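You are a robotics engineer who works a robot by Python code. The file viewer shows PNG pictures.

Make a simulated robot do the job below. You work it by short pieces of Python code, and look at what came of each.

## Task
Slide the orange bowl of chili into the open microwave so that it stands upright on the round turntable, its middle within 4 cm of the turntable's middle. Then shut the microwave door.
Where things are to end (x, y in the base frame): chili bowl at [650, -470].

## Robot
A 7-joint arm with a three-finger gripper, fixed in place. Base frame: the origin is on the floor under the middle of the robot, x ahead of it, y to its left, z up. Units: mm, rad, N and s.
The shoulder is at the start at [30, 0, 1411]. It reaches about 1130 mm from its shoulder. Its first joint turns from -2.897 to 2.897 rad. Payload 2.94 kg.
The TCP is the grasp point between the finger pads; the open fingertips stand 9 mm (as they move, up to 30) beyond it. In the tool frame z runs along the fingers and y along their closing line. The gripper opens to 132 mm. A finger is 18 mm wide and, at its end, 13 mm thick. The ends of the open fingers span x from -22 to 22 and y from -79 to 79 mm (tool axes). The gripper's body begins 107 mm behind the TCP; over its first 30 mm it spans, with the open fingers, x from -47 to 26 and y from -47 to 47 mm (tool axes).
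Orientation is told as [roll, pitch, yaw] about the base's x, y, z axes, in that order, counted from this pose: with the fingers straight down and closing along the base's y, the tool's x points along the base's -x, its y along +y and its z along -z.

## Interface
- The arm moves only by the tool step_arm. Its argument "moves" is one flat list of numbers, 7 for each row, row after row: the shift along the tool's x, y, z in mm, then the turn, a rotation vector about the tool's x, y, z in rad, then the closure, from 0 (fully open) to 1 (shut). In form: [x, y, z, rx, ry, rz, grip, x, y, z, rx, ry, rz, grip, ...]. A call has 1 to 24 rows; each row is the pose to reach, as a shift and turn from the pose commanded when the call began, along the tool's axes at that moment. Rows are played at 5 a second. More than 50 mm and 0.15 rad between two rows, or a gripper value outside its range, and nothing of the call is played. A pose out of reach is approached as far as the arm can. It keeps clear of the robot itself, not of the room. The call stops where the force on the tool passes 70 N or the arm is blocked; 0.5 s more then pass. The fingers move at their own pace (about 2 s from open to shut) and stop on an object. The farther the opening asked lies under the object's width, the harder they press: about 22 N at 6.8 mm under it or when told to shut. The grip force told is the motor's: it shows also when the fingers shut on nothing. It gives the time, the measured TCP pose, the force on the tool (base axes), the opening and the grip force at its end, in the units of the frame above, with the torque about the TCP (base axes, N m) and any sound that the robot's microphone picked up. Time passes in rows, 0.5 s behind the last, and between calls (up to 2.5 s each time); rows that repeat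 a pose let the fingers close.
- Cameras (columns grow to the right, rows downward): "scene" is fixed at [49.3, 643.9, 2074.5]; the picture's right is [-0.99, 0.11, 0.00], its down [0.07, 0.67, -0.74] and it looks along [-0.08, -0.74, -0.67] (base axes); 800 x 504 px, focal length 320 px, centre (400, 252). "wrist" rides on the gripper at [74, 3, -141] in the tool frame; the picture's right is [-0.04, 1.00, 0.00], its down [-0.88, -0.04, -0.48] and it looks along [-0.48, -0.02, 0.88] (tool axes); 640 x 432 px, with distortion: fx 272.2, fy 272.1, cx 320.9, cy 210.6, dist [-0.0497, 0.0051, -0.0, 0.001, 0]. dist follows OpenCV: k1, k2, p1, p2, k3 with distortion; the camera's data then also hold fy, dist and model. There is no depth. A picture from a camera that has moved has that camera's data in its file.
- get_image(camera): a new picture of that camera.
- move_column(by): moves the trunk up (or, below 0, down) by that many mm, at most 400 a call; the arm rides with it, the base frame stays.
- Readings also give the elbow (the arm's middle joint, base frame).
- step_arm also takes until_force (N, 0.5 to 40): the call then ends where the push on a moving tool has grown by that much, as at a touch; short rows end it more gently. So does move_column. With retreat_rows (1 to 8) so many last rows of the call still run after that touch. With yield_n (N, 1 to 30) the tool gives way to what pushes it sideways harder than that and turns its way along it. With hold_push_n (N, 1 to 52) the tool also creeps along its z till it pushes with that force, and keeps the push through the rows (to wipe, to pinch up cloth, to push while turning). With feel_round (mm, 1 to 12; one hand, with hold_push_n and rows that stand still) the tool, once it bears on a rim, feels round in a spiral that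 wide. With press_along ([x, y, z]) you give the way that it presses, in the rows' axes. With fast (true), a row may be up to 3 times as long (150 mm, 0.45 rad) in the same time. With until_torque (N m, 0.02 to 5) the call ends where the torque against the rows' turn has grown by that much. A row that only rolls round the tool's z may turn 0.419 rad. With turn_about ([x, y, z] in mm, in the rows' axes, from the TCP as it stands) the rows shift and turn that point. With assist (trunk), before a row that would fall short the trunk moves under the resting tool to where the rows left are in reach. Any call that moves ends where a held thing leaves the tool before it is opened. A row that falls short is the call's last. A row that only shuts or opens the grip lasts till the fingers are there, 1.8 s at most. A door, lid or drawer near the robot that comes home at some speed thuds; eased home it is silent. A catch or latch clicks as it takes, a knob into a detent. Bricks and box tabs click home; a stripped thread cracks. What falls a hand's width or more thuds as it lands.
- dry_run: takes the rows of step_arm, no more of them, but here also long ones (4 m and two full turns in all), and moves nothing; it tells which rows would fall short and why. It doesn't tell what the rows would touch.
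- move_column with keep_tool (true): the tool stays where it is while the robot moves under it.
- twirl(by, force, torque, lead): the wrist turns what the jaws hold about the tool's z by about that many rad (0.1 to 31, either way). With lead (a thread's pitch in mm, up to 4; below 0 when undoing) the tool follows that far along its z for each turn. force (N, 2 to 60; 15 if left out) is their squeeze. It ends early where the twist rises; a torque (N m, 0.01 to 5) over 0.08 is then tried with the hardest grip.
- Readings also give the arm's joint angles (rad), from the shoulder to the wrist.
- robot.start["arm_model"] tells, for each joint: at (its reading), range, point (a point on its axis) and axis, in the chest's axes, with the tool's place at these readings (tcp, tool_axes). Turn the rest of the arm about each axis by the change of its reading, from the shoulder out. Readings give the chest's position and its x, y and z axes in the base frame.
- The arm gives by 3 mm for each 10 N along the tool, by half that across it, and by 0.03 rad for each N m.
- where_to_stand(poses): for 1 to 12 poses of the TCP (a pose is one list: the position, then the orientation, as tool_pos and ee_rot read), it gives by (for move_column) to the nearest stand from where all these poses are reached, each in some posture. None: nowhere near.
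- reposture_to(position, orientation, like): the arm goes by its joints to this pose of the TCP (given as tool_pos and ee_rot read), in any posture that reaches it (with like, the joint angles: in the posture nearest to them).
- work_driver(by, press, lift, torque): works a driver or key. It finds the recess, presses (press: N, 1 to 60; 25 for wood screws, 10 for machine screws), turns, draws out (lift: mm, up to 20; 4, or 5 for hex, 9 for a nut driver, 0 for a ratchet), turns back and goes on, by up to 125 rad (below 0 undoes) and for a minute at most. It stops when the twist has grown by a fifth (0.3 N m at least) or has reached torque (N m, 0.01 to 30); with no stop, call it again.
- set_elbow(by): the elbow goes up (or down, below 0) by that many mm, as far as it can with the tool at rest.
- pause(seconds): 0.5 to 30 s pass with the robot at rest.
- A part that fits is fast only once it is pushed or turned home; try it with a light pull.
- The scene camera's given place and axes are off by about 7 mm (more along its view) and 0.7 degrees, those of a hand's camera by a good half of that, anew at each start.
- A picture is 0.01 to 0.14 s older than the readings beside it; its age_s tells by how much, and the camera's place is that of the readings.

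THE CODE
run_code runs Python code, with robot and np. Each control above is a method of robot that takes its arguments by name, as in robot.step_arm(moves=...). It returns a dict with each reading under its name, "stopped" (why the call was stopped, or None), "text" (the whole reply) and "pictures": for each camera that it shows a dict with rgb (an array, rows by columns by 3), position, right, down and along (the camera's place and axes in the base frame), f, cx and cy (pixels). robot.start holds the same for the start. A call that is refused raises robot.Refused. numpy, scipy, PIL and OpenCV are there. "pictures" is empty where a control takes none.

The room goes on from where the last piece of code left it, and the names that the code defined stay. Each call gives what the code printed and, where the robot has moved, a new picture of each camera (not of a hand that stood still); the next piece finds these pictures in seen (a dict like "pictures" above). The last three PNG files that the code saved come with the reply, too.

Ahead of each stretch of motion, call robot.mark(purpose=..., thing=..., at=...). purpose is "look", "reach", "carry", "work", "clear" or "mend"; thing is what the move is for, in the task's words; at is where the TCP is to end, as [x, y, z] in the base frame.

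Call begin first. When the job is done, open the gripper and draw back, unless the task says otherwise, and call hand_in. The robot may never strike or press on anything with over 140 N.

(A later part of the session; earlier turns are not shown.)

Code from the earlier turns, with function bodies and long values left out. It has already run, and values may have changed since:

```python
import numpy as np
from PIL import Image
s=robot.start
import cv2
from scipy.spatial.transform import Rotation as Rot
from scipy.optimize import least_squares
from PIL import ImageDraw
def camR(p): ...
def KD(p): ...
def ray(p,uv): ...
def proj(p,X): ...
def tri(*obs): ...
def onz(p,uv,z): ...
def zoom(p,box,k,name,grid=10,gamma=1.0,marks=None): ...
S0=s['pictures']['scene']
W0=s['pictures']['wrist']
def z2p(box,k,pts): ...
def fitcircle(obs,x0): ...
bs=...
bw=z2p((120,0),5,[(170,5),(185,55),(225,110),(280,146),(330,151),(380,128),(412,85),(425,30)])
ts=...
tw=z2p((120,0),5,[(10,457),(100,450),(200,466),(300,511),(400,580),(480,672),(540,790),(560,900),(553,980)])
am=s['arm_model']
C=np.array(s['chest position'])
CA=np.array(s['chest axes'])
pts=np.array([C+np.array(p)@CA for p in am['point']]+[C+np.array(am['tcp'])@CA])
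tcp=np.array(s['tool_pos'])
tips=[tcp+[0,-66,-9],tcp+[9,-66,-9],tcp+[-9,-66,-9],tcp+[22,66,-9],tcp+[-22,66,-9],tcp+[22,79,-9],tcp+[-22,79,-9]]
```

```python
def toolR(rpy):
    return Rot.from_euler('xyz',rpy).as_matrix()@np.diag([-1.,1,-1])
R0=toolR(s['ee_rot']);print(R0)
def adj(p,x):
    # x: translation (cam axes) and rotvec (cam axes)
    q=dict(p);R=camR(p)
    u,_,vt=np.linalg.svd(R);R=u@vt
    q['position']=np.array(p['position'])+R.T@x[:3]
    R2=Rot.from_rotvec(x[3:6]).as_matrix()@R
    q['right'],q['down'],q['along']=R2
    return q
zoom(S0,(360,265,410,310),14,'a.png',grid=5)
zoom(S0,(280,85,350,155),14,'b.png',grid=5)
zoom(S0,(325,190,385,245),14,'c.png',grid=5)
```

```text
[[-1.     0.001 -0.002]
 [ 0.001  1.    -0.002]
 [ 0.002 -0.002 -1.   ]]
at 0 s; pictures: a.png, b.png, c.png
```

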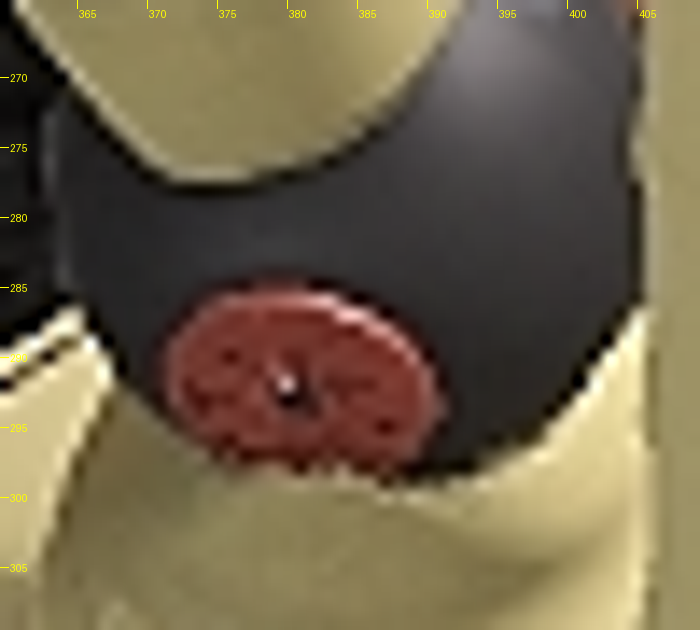

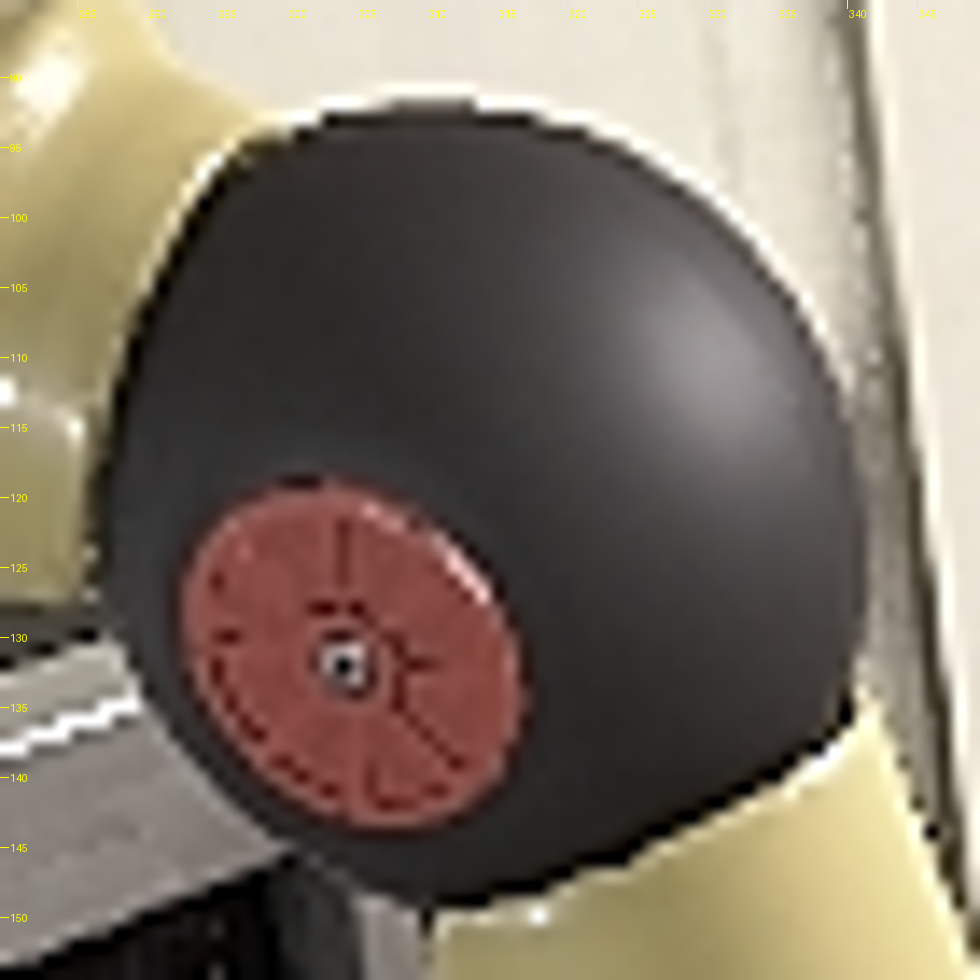

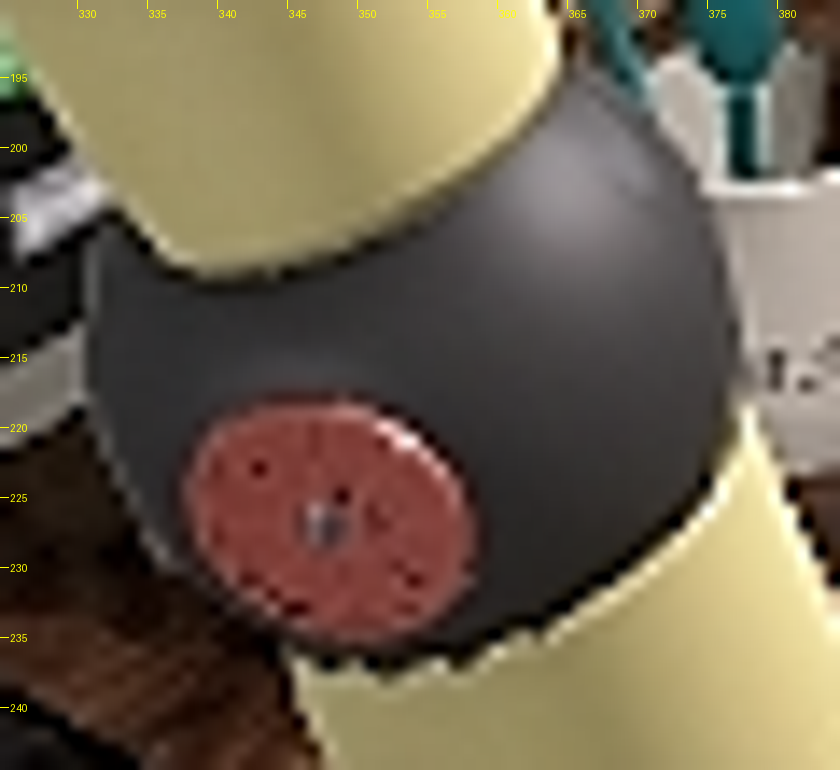

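```python
def T(v): return tcp+R0@np.array(v,float)
knownS=[(np.array([153.0,-33.8,1844.9]),(313.6,120.5),.7),(pts[2],(354,214),.8),(pts[1],(384,277.5),.8),
 (T([-9,-66,9]),(185.5,179),1),(T([9,-66,9]),(192.7,178.5),1),(T([-22,79,9]),(155.5,208.3),1),(T([22,79,9]),(175.5,206.8),1)]
knownW=[(T([22,66,9]),(439.5,162),4),(T([-22,66,9]),(428.5,228),4),(T([9,-66,9]),(210,192),4),(T([-9,-66,9]),(214,216),4)]
corr=[((111,200.5),(366.5,354.5),1),((121,217.5),(361.5,308),1.2),((271,339.5),(314,81),1.5),((279,413),(393,55),2)]
bur_s=z2p((100,180),5,[(745,770),(730,820),(740,870),(780,902),(830,911),(890,900),(945,870)])
bur_w=z2p((120,0),5,[(815,210),(900,176),(990,190),(1070,260),(1112,370),(1100,470),(1050,550),(960,594),(870,588)])
def circ_res(p,pts_,c,sig):
    r=[]
    for uv in pts_:
        X=onz(p,uv,c[2]);d=X[:2]-c[:2];d/=np.linalg.norm(d)
        P=np.r_[c[:2]+d*c[3],c[2]];t=np.r_[-d[1],d[0],0]
        a,b=proj(p,[P,P+t]);tt=(b-a)/np.linalg.norm(b-a)
        e=np.array(uv)-a;r.append((e[0]*tt[1]-e[1]*tt[0])/sig)
    return r
def res(x):
    S=adj(S0,x[:6]);W=adj(W0,x[6:12]);r=list(x[:3]/[5,5,9])+list(x[3:6]/0.009)+list(x[6:9]/[3,3,5])+list(x[9:12]/0.005)
    for X,uv,sg in knownS: r+=list((proj(S,X)[0]-uv)/sg)
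    for X,uv,sg in knownW: r+=list((proj(W,X)[0]-uv)/sg)
    for a,b,sg in corr:
        X,_=tri((S,a),(W,b)); r+=list((proj(S,X)[0]-a)/sg)+list((proj(W,X)[0]-b)/sg)
    r+=circ_res(S,bs,x[12:16],.7)+circ_res(W,bw,x[12:16],.7)+circ_res(S,ts,x[16:20],.7)+circ_res(W,tw,x[16:20],.7)
    r+=circ_res(S,bur_s,x[20:24],1)+circ_res(W,bur_w,x[20:24],1)
    r+=list((x[16:18]-[650,-470])/4)
    return np.array(r)
x0=np.r_[np.zeros(12),307,-503,927,64,652,-480,1245,153,507,-190,890,110]
o=least_squares(res,x0,x_scale='jac');xa=o.x
print(xa[:6],xa[6:12],xa[12:16],xa[16:20],xa[20:24],o.cost,len(o.fun))
print(np.sqrt(np.diag(np.linalg.inv(o.jac.T@o.jac))))
Sa=adj(S0,xa[:6]);Wa=adj(W0,xa[6:12])
for a,b,sg in corr: print(tri((Sa,a),(Wa,b)))
```

```text
[ 7.589 -0.343 -3.354 -0.013  0.014  0.002] [-0.829  0.339  2.116 -0.001 -0.002 -0.   ] [ 314.135 -479.864  979.047   63.415] [ 650.884 -472.859 1282.963  152.288] [ 514.357 -187.375  899.424  115.371] 13.016040919332616 113
[2.504 3.081 3.129 0.004 0.003 0.003 1.348 1.19  1.932 0.003 0.004 0.004 2.478 4.6   6.343 0.792 2.112 2.71  3.466 1.043 2.854 3.537 6.197 1.302]
(array([ 701.051, -106.094, 1647.164]), [0.1, 0.1])
(array([ 702.694, -103.503, 1596.243]), [1.2, 1.2])
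(array([ 516.73 , -157.684,  923.058]), [3.0, 3.0])
(array([459.988,  96.748, 812.576]), [2.8, 2.8])
at 0 s; pictures: none, as the robot has not moved
```

```python
def line3(p1,l1,p2,l2):
    def plane(p,l):
        o,a=ray(p,l[0]);_,b=ray(p,l[1]);n=np.cross(a,b);n/=np.linalg.norm(n);return o,n
    o2,n2=plane(p2,l2);out=[]
    for uv in l1:
        o,d=ray(p1,uv);out.append(o+d*((o2-o)@n2)/(d@n2))
    return np.array(out)
fl_s=z2p((110,130),6,[(462,943),(1203,516)])
fl_w=[(86.5,0),(318.5,192)]
print('floor front edge',line3(Sa,fl_s,Wa,fl_w))
print('  from wrist',line3(Wa,fl_w,Sa,fl_s))
top_s=z2p((110,130),6,[(10,428),(1078,32)]);top_w=[(0,121.5),(366.5,354.5)]
print('top front edge',line3(Sa,top_s,Wa,top_w))
print('door top z',[onz(Sa,uv,1596) for uv in [(121,217.5),(135,213),(177.7,377.2),(199,363.7)]])
for z in (1280,1275,1270,1265):
    print(z,[onz(Sa,uv,z) for uv in z2p((110,130),6,[(462,943),(1203,516),(918,358),(275,660)])],onz(Wa,(318.5,192),z),onz(Wa,(86.5,0),z))
```

```text
floor front edge [[ 706.186 -163.355 1265.669]
 [ 329.562 -539.165 1271.443]]
  from wrist [[ 361.161 -507.634 1270.959]
 [ 719.331 -150.238 1265.468]]
top front edge [[ 702.358 -107.491 1645.283]
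 [ 322.734 -486.065 1647.585]]
door top z [array([ 705.106, -105.209, 1596.   ]), array([ 679.171, -123.055, 1596.   ]), array([ 371.977,  366.488, 1596.   ]), array([ 346.928,  345.807, 1596.   ])]
1280 [array([ 694.454, -149.043, 1280.   ]), array([ 326.507, -526.566, 1280.   ]), array([ 581.872, -776.5  , 1280.   ]), array([ 919.817, -424.983, 1280.   ])] [ 712.761 -149.856 1280.   ] [ 363.25  -501.187 1280.   ]
1275 [array([ 698.548, -154.036, 1275.   ]), array([ 328.292, -533.928, 1275.   ]), array([ 585.259, -785.43 , 1275.   ]), array([ 925.324, -431.708, 1275.   ])] [ 715.022 -149.987 1275.   ] [ 362.095 -504.753 1275.   ]
1270 [array([ 702.641, -159.03 , 1270.   ]), array([ 330.077, -541.29 , 1270.   ]), array([ 588.646, -794.36 , 1270.   ]), array([ 930.831, -438.432, 1270.   ])] [ 717.282 -150.119 1270.   ] [ 360.939 -508.318 1270.   ]
1265 [array([ 706.734, -164.024, 1265.   ]), array([ 331.862, -548.652, 1265.   ]), array([ 592.033, -803.29 , 1265.   ]), array([ 936.338, -445.157, 1265.   ])] [ 719.543 -150.251 1265.   ] [ 359.784 -511.883 1265.   ]
at 0 s; pictures: none, as the robot has not moved
```

```python
q2=np.sqrt(.5)
def ab(P): P=np.array(P,float); return np.stack([(P[...,0]-P[...,1])*q2,(P[...,0]+P[...,1])*q2,P[...,2]],-1)
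def xy(a,b,z): return np.array([(a+b)*q2,(b-a)*q2,z])
def ona(p,uv,a):
    o,d=ray(p,uv);n=np.array([q2,-q2,0]);return o+d*(a-o@n)/(d@n)
for n,pt,a in [('cav top right',(1118,148),614),('cav top left',(190,535),614),('cav bot right',(1203,516),614),('frame bottom',(1232,565),610),('frame bottom l',(510,1003),610),('panel bottom',(1268,563),572),('trim bottom',(1135,103),572),('trim bottom l',(385,408),572)]:
    print(n,ab(ona(Sa,z2p((110,130),6,[pt])[0],a)))
# door bottom
for top,bot in [((177.7,377.2),(249.7,451)),((199,363.7),(263,440.5))]:
    P=onz(Sa,top,1596);o,d=ray(Sa,bot);t=((P-o)[:2]@d[:2])/(d[:2]@d[:2]);print('door bottom',ab(P),ab(o+t*d))
print('tray',[ab(onz(Sa,uv,923)) for uv in [(271,339.5),(347,279),(297,247.5),(222.5,294.5)]])
print('pan',[ab(onz(Sa,uv,965)) for uv in [(300,284),(274,264.5),(233.5,290),(260,313)]])
bb=z2p((295,250),18,[(385,640),(440,682),(520,702),(600,690),(680,650),(725,600)])
def rb(x): return circ_res(Sa,bb,np.r_[xa[12:14],x],1)
print('base',least_squares(rb,[920,52]).x)
ch=z2p((295,250),18,[(358,515),(385,450),(470,390),(560,363),(650,370),(715,410)])
def rc(x): return circ_res(Sa,ch,np.r_[xa[12:14],x],1)
print('chili',least_squares(rc,[950,52]).x)
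zoom(S0,(320,260,480,440),7,'a.png')
print(robot.where_to_stand.__doc__, robot.dry_run.__doc__)
```

```text
cav top right [ 614.    -149.342 1552.978]
cav top left [ 614.     384.077 1551.474]
cav bot right [ 614.    -148.04  1271.662]
frame bottom [ 610.    -160.027 1222.403]
frame bottom l [ 610.     380.936 1214.33 ]
panel bottom [ 572.    -166.254 1238.282]
trim bottom [ 572.    -142.136 1596.081]
trim bottom l [ 572.     293.72  1593.685]
door bottom [   3.881  522.174 1596.   ] [   4.013  520.464 1244.245]
door bottom [   0.793  489.838 1596.   ] [   0.797  488.407 1241.935]
tray [array([476.014, 251.036, 923.   ]), array([ 483.883, -189.783,  923.   ]), array([ 875.62 , -181.476,  923.   ]), array([870.028, 254.26 , 923.   ])]
pan [array([599.54 ,  -2.493, 965.   ]), array([810.515,  -2.664, 965.   ]), array([809.225, 216.395, 965.   ]), array([595.259, 213.128, 965.   ])]
base [918.773  51.083]
chili [944.672  51.279]
None None
at 0 s; pictures: a.png
```

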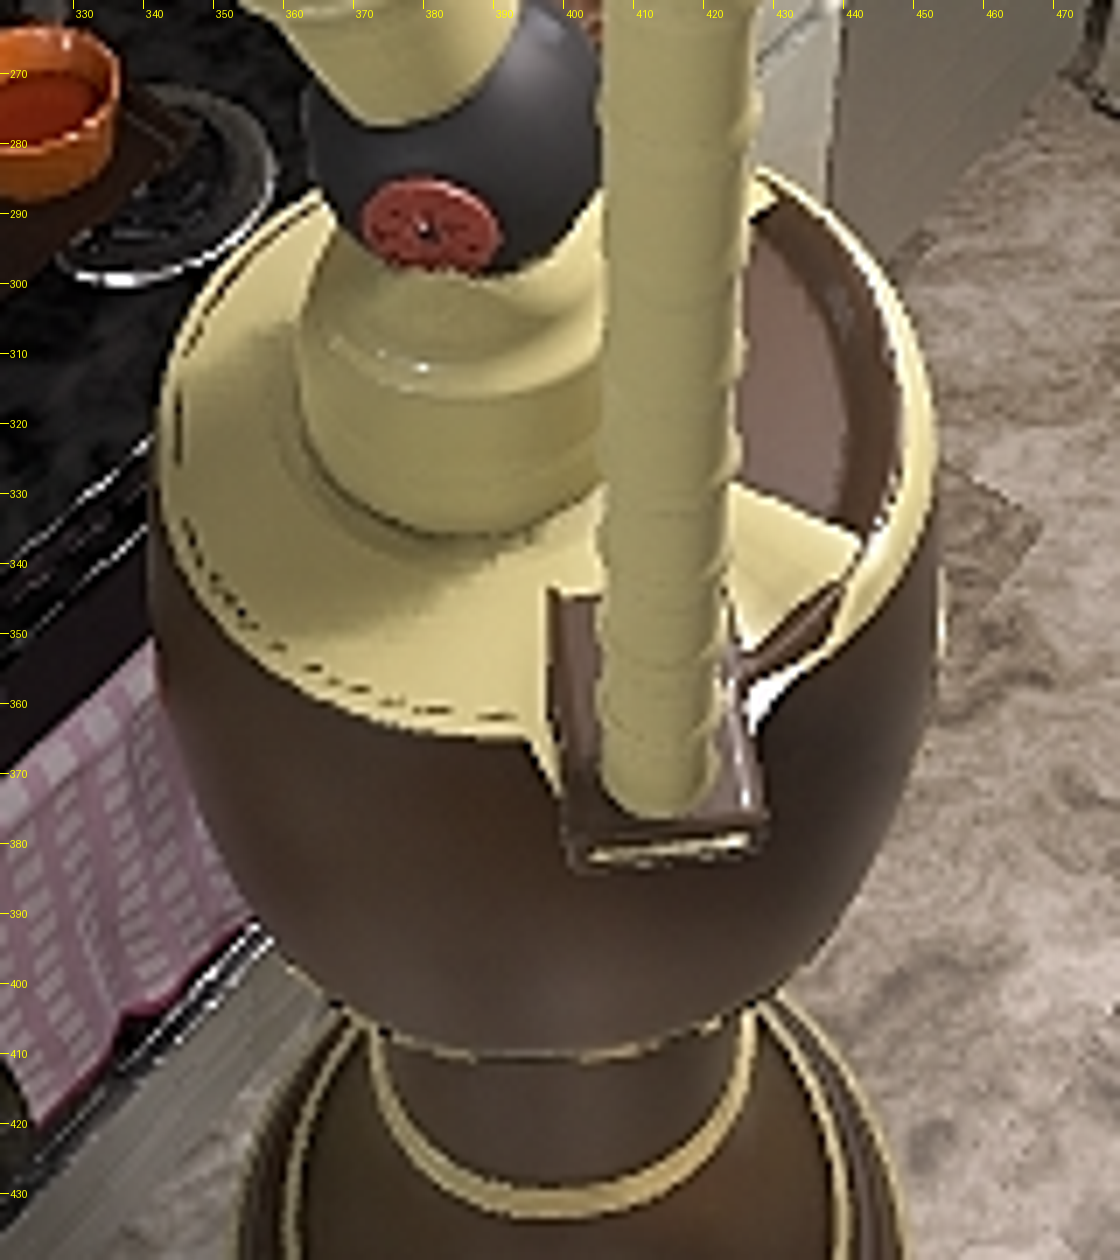

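```python
tr=z2p((320,260),7,[(320,200),(200,300),(160,440),(185,570),(280,680),(400,725),(520,740),(880,590),(935,460),(900,300),(780,185)])
def rt(x): return circ_res(Sa,tr,np.r_[x[0],0,x[1],x[2]],1)
print('trunk top',least_squares(rt,[0,1200,180]).x)
AP=np.array(am['point']);AX=np.array(am['axis']);AQ=np.array(am['at']);RNG=np.array(am['range'])
def fk(q,dz=0,chest=None):
    R=np.eye(3);t=np.zeros(3);P=[]
    for i in range(7):
        P.append(R@AP[i]+t)
        Ri=Rot.from_rotvec(AX[i]/np.linalg.norm(AX[i])*(q[i]-AQ[i])).as_matrix()
        t=t+R@(AP[i]-Ri@AP[i]);R=R@Ri
    P.append(R@np.array(am['tcp'])+t)
    Rt=R@np.array(am['tool_axes']).T
    c=C+[0,0,dz] if chest is None else np.array(chest)
    return np.array(P)@CA+c,CA.T@Rt
def ik(P,R,q0,dz=0,w=None,qref=None):
    qref=q0 if qref is None else qref
    w=np.ones(7)*1.0 if w is None else w
    def f(q):
        p,r=fk(q,dz);return np.r_[p[-1]-P,300*Rot.from_matrix(r@R.T).as_rotvec(),w*(q-qref)]
    o=least_squares(f,np.clip(q0,RNG[:,0]+1e-3,RNG[:,1]-1e-3),bounds=(RNG[:,0],RNG[:,1]))
    return o.x,np.linalg.norm(o.fun[:6])
def Rdir(az,tilt,roll=0):
    # fingers toward azimuth az (deg), tilt below the horizontal (deg), camera underneath at roll 0
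    return Rot.from_euler('z',az,degrees=True).as_matrix()@Rot.from_euler('y',-(90-tilt),degrees=True).as_matrix()@np.diag([-1.,1,-1])@Rot.from_euler('z',roll,degrees=True).as_matrix()
def rpy(R): return Rot.from_matrix(R@np.diag([-1.,1,-1])).as_euler('xyz')
print(Rdir(-45,33))
G=np.array([314,-480,961.]);PL=np.array([650,-471,1325.])
for dz in (0,-100,-200,-300,-400):
    print('dz',dz)
    for n,P,R in [('pre',G-Rdir(-59,33)[:,2]*110,Rdir(-59,33)),('grasp',G,Rdir(-59,33)),('out',xy(480,0,1150),Rdir(-50,33)),('front',xy(500,80,1350),Rdir(-45,33)),('place',PL,Rdir(-40,33))]:
        q,e=ik(P,R,AQ,dz);p,_=fk(q,dz);print(n,q,round(e,1),'elbow',ab(p[3]).round(),'wrist',ab(p[5]).round())
print(robot.where_to_stand(poses=[list(G)+list(rpy(Rdir(-59,33))),list(G-Rdir(-59,33)[:,2]*110)+list(rpy(Rdir(-59,33))),list(PL)+list(rpy(Rdir(-40,33)))]))
```

```text
trunk top [  -5.146 1219.87   179.599]
[[-0.385  0.707  0.593]
 [ 0.385  0.707 -0.593]
 [-0.839  0.    -0.545]]
dz 0
pre [ 1.049  0.297  1.292  1.767 -0.017 -1.21  -0.004] 0.0 elbow [ 300.  -53. 1579.] wrist [ 254.  -41. 1167.]
grasp [ 1.043  0.642  1.051  1.592 -0.013 -1.138 -0.002] 0.0 elbow [ 361.  -68. 1521.] wrist [ 343.  -63. 1107.]
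out [ 0.795 -0.108  1.158  2.085  0.078 -0.989 -0.001] 0.0 elbow [ 212.   20. 1709.] wrist [ 256.   20. 1296.]
front [ 0.56  -0.256  0.449  2.452  0.388 -0.518 -0.217] 0.0 elbow [  48.   28. 1839.] wrist [ 275.   80. 1496.]
place [ 0.631  0.399  0.285  1.772  0.183 -0.313 -0.138] 0.0 elbow [ 279.   62. 1764.] wrist [ 569.  107. 1471.]
dz -100
pre [ 1.049 -0.011  1.191  2.012 -0.018 -1.046 -0.001] 0.0 elbow [ 234.  -35. 1581.] wrist [ 254.  -41. 1167.]
grasp [ 1.043  0.359  1.025  1.793 -0.013 -1.03  -0.001] 0.0 elbow [ 317.  -56. 1521.] wrist [ 343.  -63. 1107.]
out [ 0.795 -0.301  0.897  2.299  0.095 -0.75  -0.028] 0.0 elbow [ 115.   21. 1686.] wrist [ 256.   20. 1296.]
front [ 0.561 -1.194  1.32   1.823 -0.741  0.28   0.845] 0.0 elbow [-114.   -9. 1610.] wrist [ 275.   80. 1496.]
place [ 0.631  0.374  0.051  1.848  0.423 -0.137 -0.383] 0.0 elbow [ 231.   54. 1706.] wrist [ 569.  107. 1471.]
dz -200
pre [ 1.049 -0.232  0.968  2.235 -0.021 -0.824  0.004] 0.0 elbow [ 146.  -12. 1567.] wrist [ 254.  -41. 1167.]
grasp [ 1.043  0.128  0.904  1.988 -0.015 -0.874  0.002] 0.0 elbow [ 255.  -40. 1512.] wrist [ 343.  -63. 1107.]
out [ 0.795 -0.386  0.543  2.46   0.143 -0.473 -0.085] 0.0 elbow [  14.   22. 1633.] wrist [ 256.   20. 1296.]
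front [ 0.561 -0.781  0.664  2.033 -0.671  0.305  0.772] 0.0 elbow [-117.  -10. 1597.] wrist [ 275.   80. 1496.]
place [ 0.631  0.086  0.414  1.513 -0.395  0.146  0.427] 0.0 elbow [ 183.   47. 1610.] wrist [ 569.  107. 1471.]
dz -300
pre [ 1.048 -0.347  0.64   2.412 -0.03  -0.558  0.015] 0.0 elbow [  49.   15. 1523.] wrist [ 254.  -41. 1167.]
grasp [ 1.043 -0.036  0.698  2.156 -0.018 -0.672  0.007] 0.0 elbow [ 179.  -20. 1485.] wrist [ 343.  -63. 1107.]
out [ 0.796 -1.103  1.111  2.005 -0.448  0.149  0.485] 0.1 elbow [-135.   24. 1435.] wrist [ 256.   19. 1296.]
front [ 0.56  -0.393 -0.091  2.249 -0.461  0.434  0.547] 0.0 elbow [-127.  -12. 1535.] wrist [ 275.   80. 1496.]
place [ 0.631  0.271 -0.074  1.636 -0.179  0.32   0.207] 0.0 elbow [ 164.   44. 1538.] wrist [ 569.  107. 1471.]
dz -400
pre [ 1.048 -0.393  0.287  2.509 -0.062 -0.257  0.049] 0.0 elbow [ -44.   40. 1444.] wrist [ 254.  -41. 1167.]
grasp [ 1.043 -0.137  0.444  2.269 -0.027 -0.429  0.017] 0.0 elbow [  95.    2. 1433.] wrist [ 343.  -63. 1107.]
out [ 0.796 -0.595  0.254  2.318 -0.363  0.183  0.399] 0.0 elbow [-140.   24. 1421.] wrist [ 256.   20. 1296.]
front [ 0.56  -0.313 -0.237  2.076 -0.312  0.656  0.374] 0.0 elbow [-125.  -12. 1436.] wrist [ 275.   80. 1496.]
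place [ 0.631  0.322 -0.195  1.469 -0.107  0.555  0.127] 0.0 elbow [ 160.   43. 1440.] wrist [ 569.  107. 1471.]
{'stopped': None, 'text': 'by: 0.0', 'by': 0.0, 'pictures': {}}
at 0 s; pictures: scene, wrist
```

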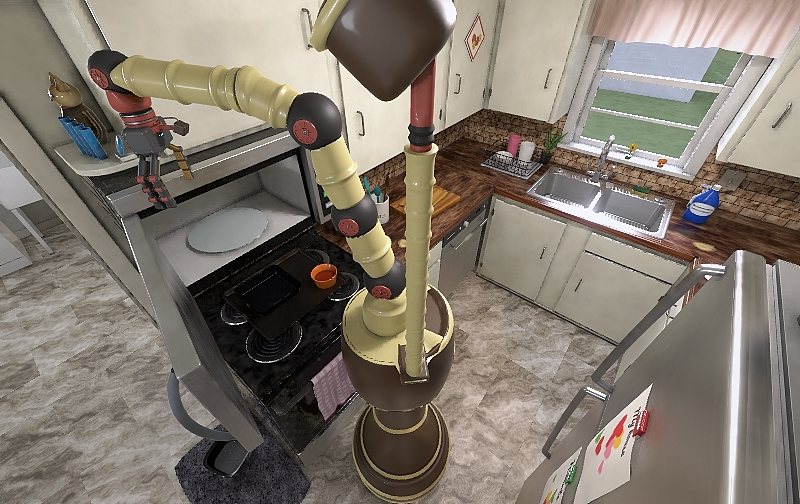

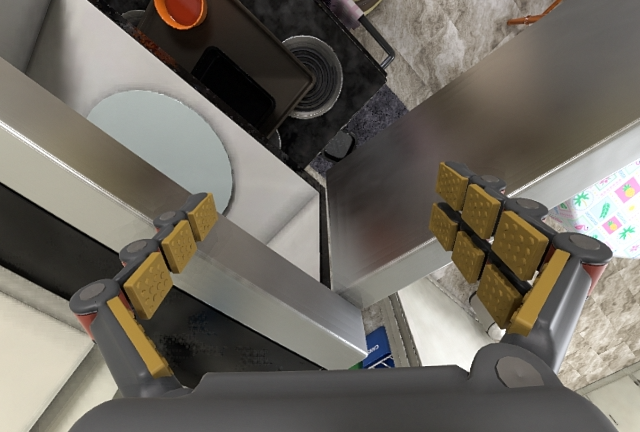

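```python
from scipy.interpolate import CubicSpline, PchipInterpolator
last=dict(s)
def pose(r=None):
    r=last if r is None else r
    return np.array(r['tool_pos'],float),toolR(r['ee_rot'])
def rows_from(poses,grips,base=None):
    P0,R0_=pose() if base is None else base
    out=[]
    for (P,R),g in zip(poses,grips):
        out+=list(R0_.T@(P-P0))+list(Rot.from_matrix(R0_.T@R).as_rotvec())+[float(g)]
    return [float(v) for v in out]
def ease(n,ramp=0.25):
    t=(np.arange(n)+.5)/n
    v=np.minimum(1,np.minimum(t,1-t)/ramp);v=np.sin(v*np.pi/2)
    return np.cumsum(v)/v.sum()
def path(way,n,ramp=0.25,rw=4.0):
    # way: rows of x,y,z,az,tilt,roll
    way=np.array(way,float)
    d=np.r_[0,np.cumsum(np.sqrt((np.diff(way[:,:3],axis=0)**2).sum(1)+rw**2*(np.diff(way[:,3:],axis=0)**2).sum(1)))]
    cs=CubicSpline(d/d[-1],way,bc_type='natural') if len(way)>2 else (lambda u: way[0]+np.outer(u,way[1]-way[0]))
    V=cs(ease(n,ramp))
    return [(v[:3],Rdir(*v[3:])) for v in V]
def steps(poses,base=None):
    pp=[pose() if base is None else base]+poses
    return max(np.linalg.norm(a[0]-b[0]) for a,b in zip(pp,pp[1:])),max(Rot.from_matrix(a[1].T@b[1]).magnitude() for a,b in zip(pp,pp[1:]))
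def show(r):
    for k in ('stopped','tool_pos','ee_rot','force','ft_torque','width','finger_force','joint angles','elbow','chest position'): print(k,r.get(k))
def go(poses,grips,base=None,**kw):
    global last
    if np.isscalar(grips): grips=[grips]*len(poses)
    r=robot.step_arm(moves=rows_from(poses,grips,base),**kw);last=r;print(r['text']);return r
way=[list(tcp)+[0,90,0],list(xy(462,200,1560))+[-22,76,0],list(xy(455,50,1350))+[-42,58,0],list(xy(482,-92,1110))+[-58,43,0]]
p1=path(way,24);print(steps(p1))
q=AQ.copy()
for P,R in p1:
    q,e=ik(P,R,q);p,_=fk(q);print(ab(P).round(),q.round(2),round(e,1),'elbow',ab(p[3]).round(),'wrist',ab(p[5]).round())
print(robot.dry_run(moves=rows_from(p1,[0]*24))['text'])
```

```text
(np.float64(36.48663333794554), 0.0954496243940866)
[ 488.  290. 1652.] [ 0.26  0.31 -0.23  1.4   0.    1.65 -0.25] 0.0 elbow [ 133.   86. 1843.] wrist [ 487.  289. 1920.]
[ 486.  282. 1644.] [ 0.28  0.28 -0.22  1.46  0.01  1.6  -0.23] 0.0 elbow [ 122.   78. 1847.] wrist [ 480.  277. 1912.]
[ 482.  270. 1632.] [ 0.3   0.22 -0.21  1.54  0.01  1.52 -0.19] 0.0 elbow [ 105.   66. 1852.] wrist [ 469.  259. 1900.]
[ 476.  253. 1616.] [ 0.32  0.16 -0.19  1.64  0.02  1.43 -0.15] 0.0 elbow [  82.   52. 1857.] wrist [ 453.  237. 1883.]
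[ 471.  234. 1597.] [ 0.35  0.08 -0.17  1.76  0.02  1.32 -0.1 ] 0.0 elbow [  58.   39. 1860.] wrist [ 435.  213. 1862.]
[ 465.  214. 1576.] [ 0.38  0.01 -0.15  1.87  0.01  1.2  -0.05] 0.0 elbow [  34.   27. 1862.] wrist [ 415.  190. 1838.]
[ 461.  193. 1552.] [ 0.41 -0.05 -0.13  1.97  0.    1.09 -0.01] 0.0 elbow [  13.   19. 1862.] wrist [ 397.  168. 1811.]
[ 457.  173. 1527.] [ 0.45 -0.1  -0.1   2.07 -0.01  0.97  0.02] 0.0 elbow [  -5.   13. 1861.] wrist [ 380.  147. 1782.]
[ 455.  152. 1500.] [ 0.49 -0.15 -0.07  2.16 -0.02  0.85  0.05] 0.0 elbow [ -18.   10. 1860.] wrist [ 365.  128. 1752.]
[ 453.  131. 1472.] [ 0.53 -0.18 -0.04  2.24 -0.03  0.73  0.07] 0.0 elbow [ -26.    9. 1858.] wrist [ 351.  110. 1719.]
[ 452.  111. 1443.] [ 0.57 -0.2  -0.01  2.31 -0.04  0.6   0.07] 0.0 elbow [ -29.   11. 1857.] wrist [ 340.   92. 1686.]
[ 452.   91. 1413.] [ 0.61 -0.21  0.03  2.38 -0.04  0.47  0.08] 0.0 elbow [ -25.   14. 1857.] wrist [ 330.   75. 1651.]
[ 453.   71. 1383.] [ 0.66 -0.21  0.07  2.43 -0.05  0.33  0.07] 0.0 elbow [ -14.   18. 1857.] wrist [ 321.   59. 1616.]
[ 455.   51. 1352.] [ 0.71 -0.19  0.12  2.47 -0.06  0.18  0.07] 0.0 elbow [   5.   21. 1857.] wrist [ 314.   44. 1580.]
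[ 457.   32. 1321.] [ 0.76 -0.17  0.2   2.48 -0.1   0.04  0.11] 0.0 elbow [  32.   22. 1854.] wrist [ 307.   29. 1544.]
[ 460.   13. 1290.] [ 0.81 -0.13  0.27  2.49 -0.02 -0.12  0.02] 0.0 elbow [  66.   21. 1848.] wrist [ 302.   16. 1507.]
[ 463.   -5. 1260.] [ 0.85 -0.07  0.34  2.49 -0.03 -0.28  0.02] 0.0 elbow [ 106.   16. 1838.] wrist [ 298.    3. 1471.]
[ 466.  -23. 1229.] [ 0.89 -0.    0.42  2.46 -0.03 -0.43  0.01] 0.0 elbow [ 149.    8. 1822.] wrist [ 295.   -8. 1434.]
[ 470.  -41. 1198.] [ 0.94  0.08  0.49  2.42 -0.03 -0.58  0.01] 0.0 elbow [ 192.   -4. 1800.] wrist [ 293.  -19. 1398.]
[ 474.  -58. 1169.] [ 0.97  0.15  0.56  2.37 -0.03 -0.71  0.  ] 0.0 elbow [ 230.  -17. 1774.] wrist [ 292.  -29. 1364.]
[ 477.  -72. 1145.] [ 1.    0.22  0.62  2.32 -0.03 -0.8  -0.  ] 0.0 elbow [ 259.  -30. 1748.] wrist [ 291.  -37. 1335.]
[ 480.  -83. 1126.] [ 1.02  0.27  0.66  2.28 -0.03 -0.87 -0.  ] 0.0 elbow [ 279.  -40. 1727.] wrist [ 291.  -43. 1312.]
[ 481.  -90. 1114.] [ 1.03  0.31  0.68  2.25 -0.02 -0.91 -0.  ] 0.0 elbow [ 290.  -47. 1713.] wrist [ 291.  -47. 1298.]
[ 482.  -92. 1110.] [ 1.04  0.32  0.69  2.24 -0.02 -0.93 -0.  ] 0.0 elbow [ 294.  -49. 1708.] wrist [ 291.  -48. 1293.]
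every row is in reach
at 0 s; pictures: scene, wrist
```

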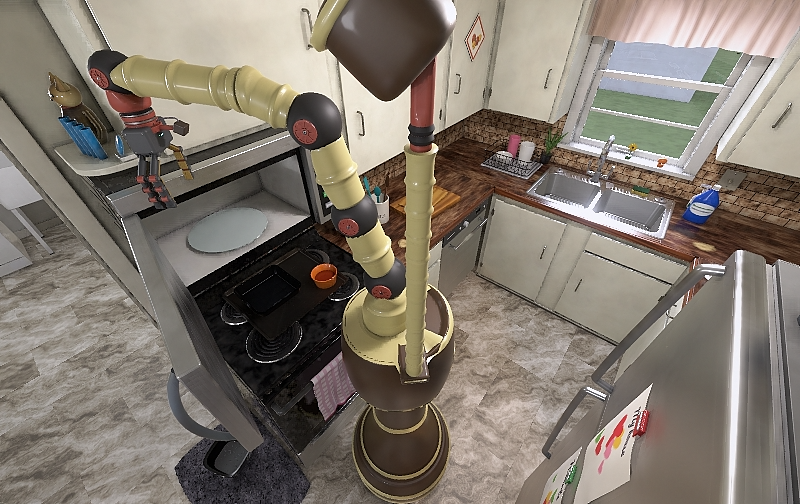

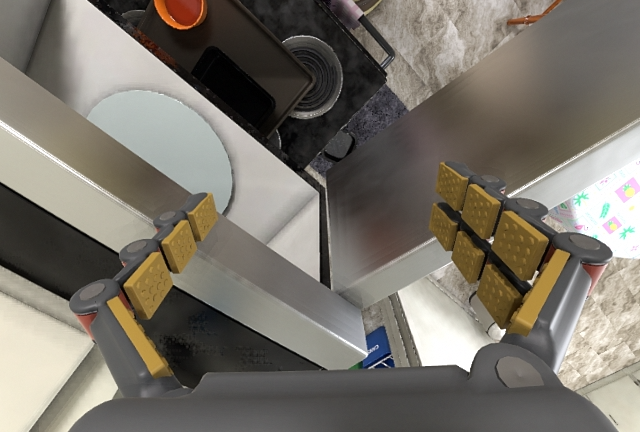

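```python
robot.mark(purpose="reach",thing="orange bowl of chili",at=[float(v) for v in p1[-1][0]])
r1=go(p1,0)
```

```text
clock: 6.0
tool_pos: [275.8, -404.2, 1107.9]
ee_rot: [0.005, -0.818, -1.014]
force: [0.1, -0.1, 0.0]
ft_torque: [-0.02, 0.0, -0.02]
width: 132.1
finger_force: 0.0
joint angles: [1.044, 0.29, 0.724, 2.229, -0.035, -0.923, 0.002]
elbow: [168.6, -238.5, 1707.9]
joints allow a turn about the tool's z of: [2.967, -2.967]
trunk travel left (down, up): [-475.0, 65.0]
chest position: [3.2, -2.3, 1409.8]
chest axes: [[1.0, 0.0, -0.0021], [0.0, 1.0, 0.0018], [0.0021, -0.0018, 1.0]]
at 6 s; pictures: scene, wrist
```

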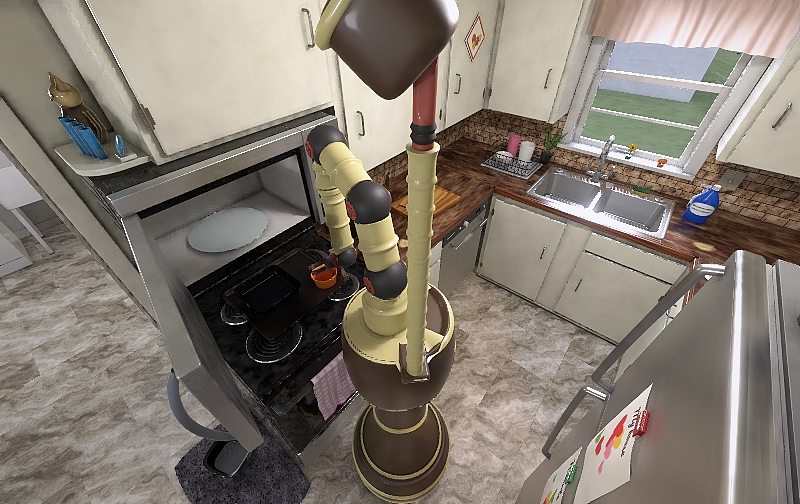

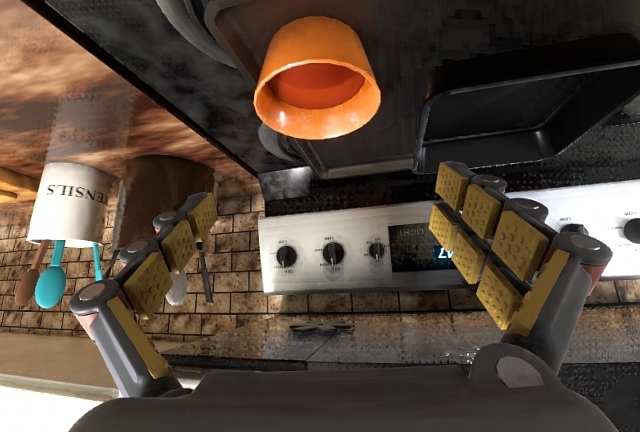

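```python
W1=seen['wrist'];S1=seen['scene']
print({k:v for k,v in W1.items() if k!='rgb'})
def circ(c,n=60): 
    t=np.linspace(0,2*np.pi,n,endpoint=False);return np.c_[c[0]+c[3]*np.cos(t),c[1]+c[3]*np.sin(t),np.full(n,c[2])]
W1a=adj(W1,xa[6:12])
zoom(W1,(235,0,400,155),8,'a.png',marks=list(proj(W1a,circ(xa[12:16])))+list(proj(W1a,circ([xa[12],xa[13],919,51]))))
zoom(W1,(150,0,480,200),4,'b.png',gamma=0.5,grid=20)
```

```text
{'position': array([ 197.7, -272.8, 1149.6]), 'right': array([0.863, 0.505, 0.035]), 'down': array([ 0.1  , -0.238,  0.966]), 'along': array([ 0.496, -0.83 , -0.256]), 'f': 272.2, 'cx': 320.9, 'cy': 210.6, 'fy': 272.1, 'dist': array([-0.05 ,  0.005, -0.   ,  0.001,  0.   ]), 'model': 'radial', 'age_s': 0.028}
at 6 s; pictures: a.png, b.png
```

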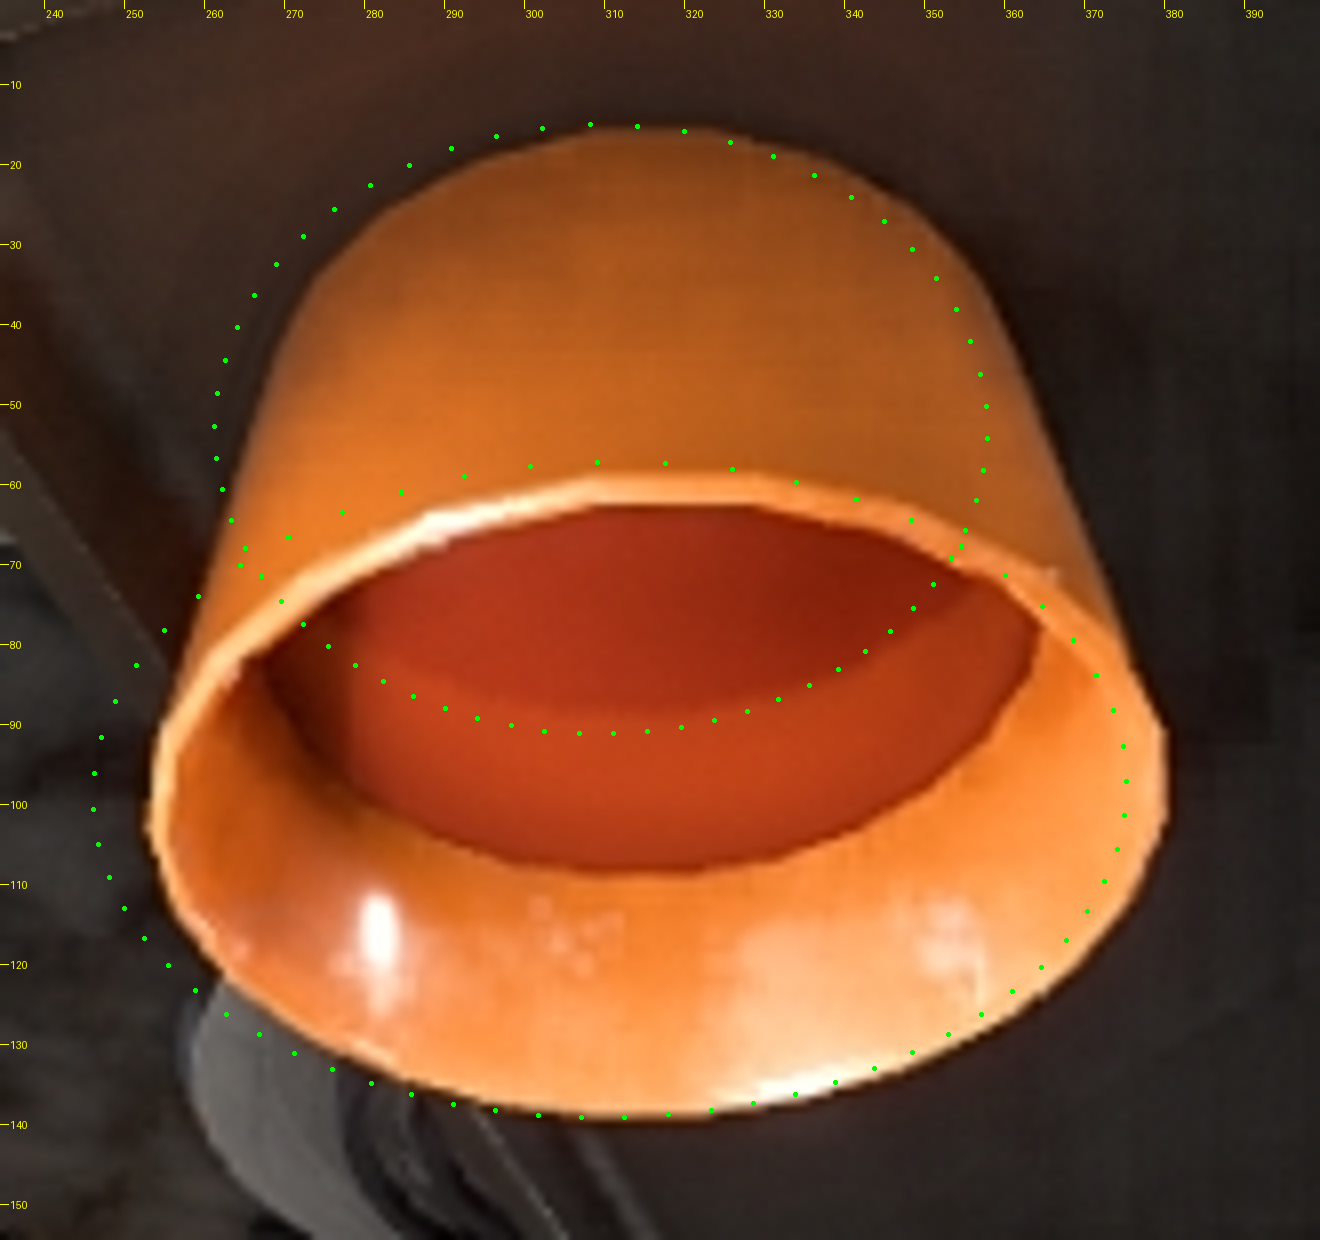

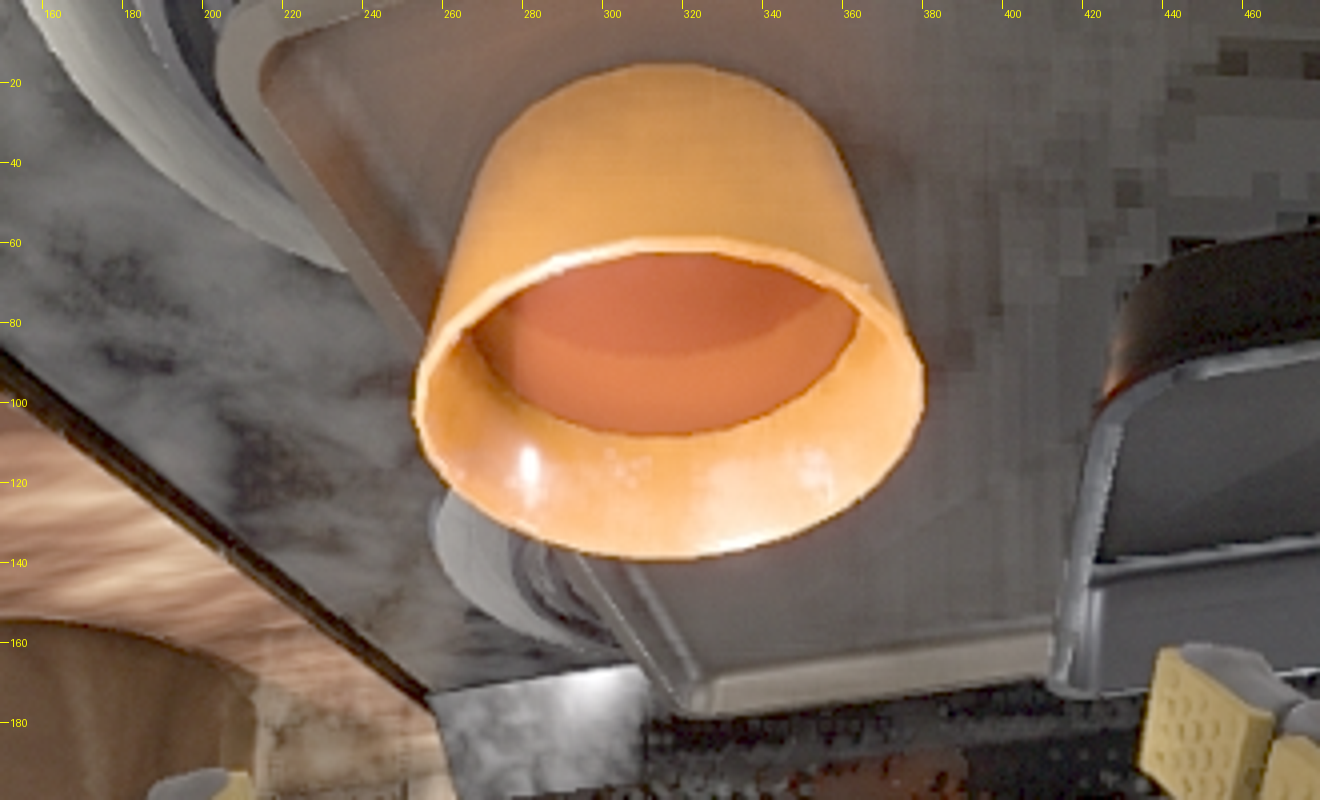

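```python
b1=z2p((235,0),8,[(148,820),(163,725),(210,655),(300,580),(430,510),(590,477),(750,474),(910,508),(1050,568),(1130,655),(1165,735),(1167,815),(1130,900),(1050,990),(900,1075),(750,1112),(640,1120),(500,1110),(350,1062),(230,985),(170,900)])
base1=z2p((235,0),8,[(315,280),(380,213),(470,163),(560,137),(650,126),(740,133),(830,160),(920,210),(980,278)])
def res2(x):
    r=list(res(x[:24]));W=adj(W1,x[6:12]);S=adj(S0,x[:6])
    r+=circ_res(W,b1,x[12:16],.6)
    r+=circ_res(W,base1,np.r_[x[12:14],x[24:26]],.7)+circ_res(S,bb,np.r_[x[12:14],x[24:26]],.7)
    return np.array(r)
o=least_squares(res2,np.r_[xa,919,50],x_scale='jac');xb=o.x
print(xb[:6],xb[6:12],xb[12:16],xb[16:20],xb[20:24],xb[24:],o.cost,len(o.fun))
print(np.sqrt(np.diag(np.linalg.inv(o.jac.T@o.jac))))
Sb=adj(S0,xb[:6]);W1b=adj(W1,xb[6:12]);W0b=adj(W0,xb[6:12])
print('tray near-right',ab(tri((Sb,(347,279)),(W1b,(205,8)))[0]),'far right',ab(tri((Sb,(297,247.5)),(W1b,(321,179)))[0]))
print('pan',tri((Sb,(300,284)),(W1b,(427,97))),ab(tri((Sb,(300,284)),(W1b,(427,97)))[0]))
print(ab(xb[12:15]))
```

```text
[ 9.385 -2.006 -0.264 -0.011  0.018  0.001] [-2.332  0.565  2.288  0.001 -0.006 -0.002] [ 318.159 -475.559  982.031   62.256] [ 651.868 -471.025 1284.423  152.095] [ 516.436 -184.545  903.352  114.841] [921.988  50.264] 19.82704324467319 149
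[2.224 2.288 2.357 0.002 0.002 0.003 1.217 1.104 1.574 0.003 0.003 0.003 1.066 2.313 1.521 0.552 1.572 2.344 2.369 1.032 2.024 3.026 4.792 1.211
 2.426 1.022]
tray near-right [ 445.73  -156.622  973.809] far right [ 872.692 -180.055  930.107]
pan (array([ 426.225, -426.551,  963.454]), [0.1, 0.1]) [603.004  -0.231 963.454]
[ 561.244 -111.298  982.031]
at 6 s; pictures: none, as the robot has not moved
```

```python
def aztilt(R):
    z=R[:,2];return np.degrees(np.arctan2(z[1],z[0])),np.degrees(np.arcsin(-z[2]))
AZ=-58.5;TILT=35
Rg=Rdir(AZ,TILT);hd=np.array([np.cos(np.radians(AZ)),np.sin(np.radians(AZ)),0])
G=np.array([xb[12],xb[13],963.5])+6*hd
PRE=G-55*Rg[:,2]
P,R=pose()
way=[list(P)+list(aztilt(R))+[0],list(PRE-18*Rg[:,2]+[0,0,22])+[AZ,37.5,0],list(PRE)+[AZ,TILT,0]]
p2=path(way,8,ramp=.4);print(steps(p2),G,PRE)
for a,b in p2: print(a.round(1))
robot.mark(purpose="reach",thing="orange bowl of chili",at=[float(v) for v in PRE])
r2=go(p2,0)
```

```text
(np.float64(21.23890460729626), 0.025081994969188753) [ 321.294 -480.675  963.5  ] [ 297.754 -442.261  995.047]
[ 276.6 -405.6 1103. ]
[ 278.7 -409.6 1089.4]
[ 281.8 -415.3 1070.5]
[ 285.4 -421.7 1050.5]
[ 289.3 -428.4 1030.8]
[ 293.5 -435.3 1012.6]
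[ 296.6 -440.4  999.7]
[ 297.8 -442.3  995. ]
clock: 7.8
tool_pos: [297.8, -443.1, 994.5]
ee_rot: [0.0, -0.957, -1.021]
force: [0.9, 0.5, 0.0]
ft_torque: [0.01, -0.05, 0.03]
width: 132.1
finger_force: 0.1
joint angles: [1.035, 0.632, 0.888, 1.874, -0.014, -1.213, -0.002]
elbow: [212.4, -305.6, 1561.1]
joints allow a turn about the tool's z of: [2.967, -2.967]
trunk travel left (down, up): [-475.0, 65.0]
chest position: [2.4, -3.2, 1409.9]
chest axes: [[1.0, 0.0, -0.0027], [0.0, 1.0, 0.0027], [0.0027, -0.0027, 1.0]]
at 8 s; pictures: scene, wrist
```

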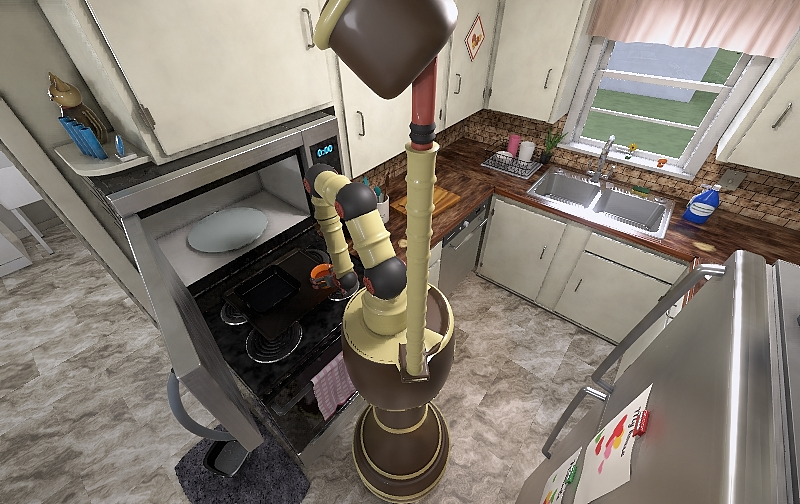

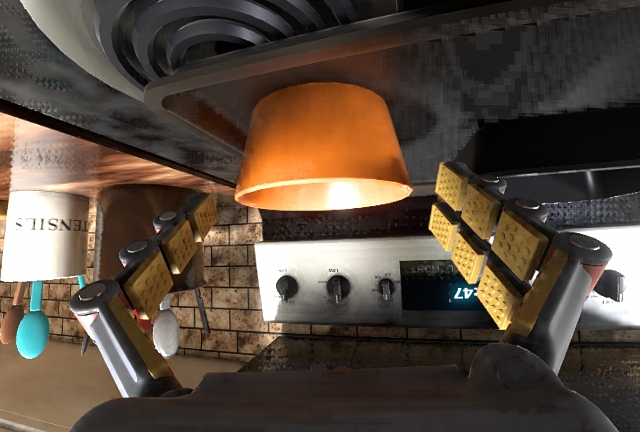

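```python
W2=seen['wrist'];W2b=adj(W2,xb[6:12])
P,R=pose()
tp=[P+R@np.array(v,float) for v in [(22,66,9),(4,66,9),(-4,66,9),(-22,66,9),(9,-66,9),(-9,-66,9)]]
zoom(W2,(180,70,480,260),5,'a.png',marks=list(proj(W2b,circ(xb[12:16])))+list(proj(W2b,circ([xb[12],xb[13],xb[24],xb[25]])))+list(proj(W2b,tp)))
zoom(W2,(180,160,270,250),12,'b.png',grid=5,gamma=.7)
zoom(W2,(390,150,480,250),12,'c.png',grid=5,gamma=.7)
```

```text
at 8 s; pictures: a.png, b.png, c.png
```

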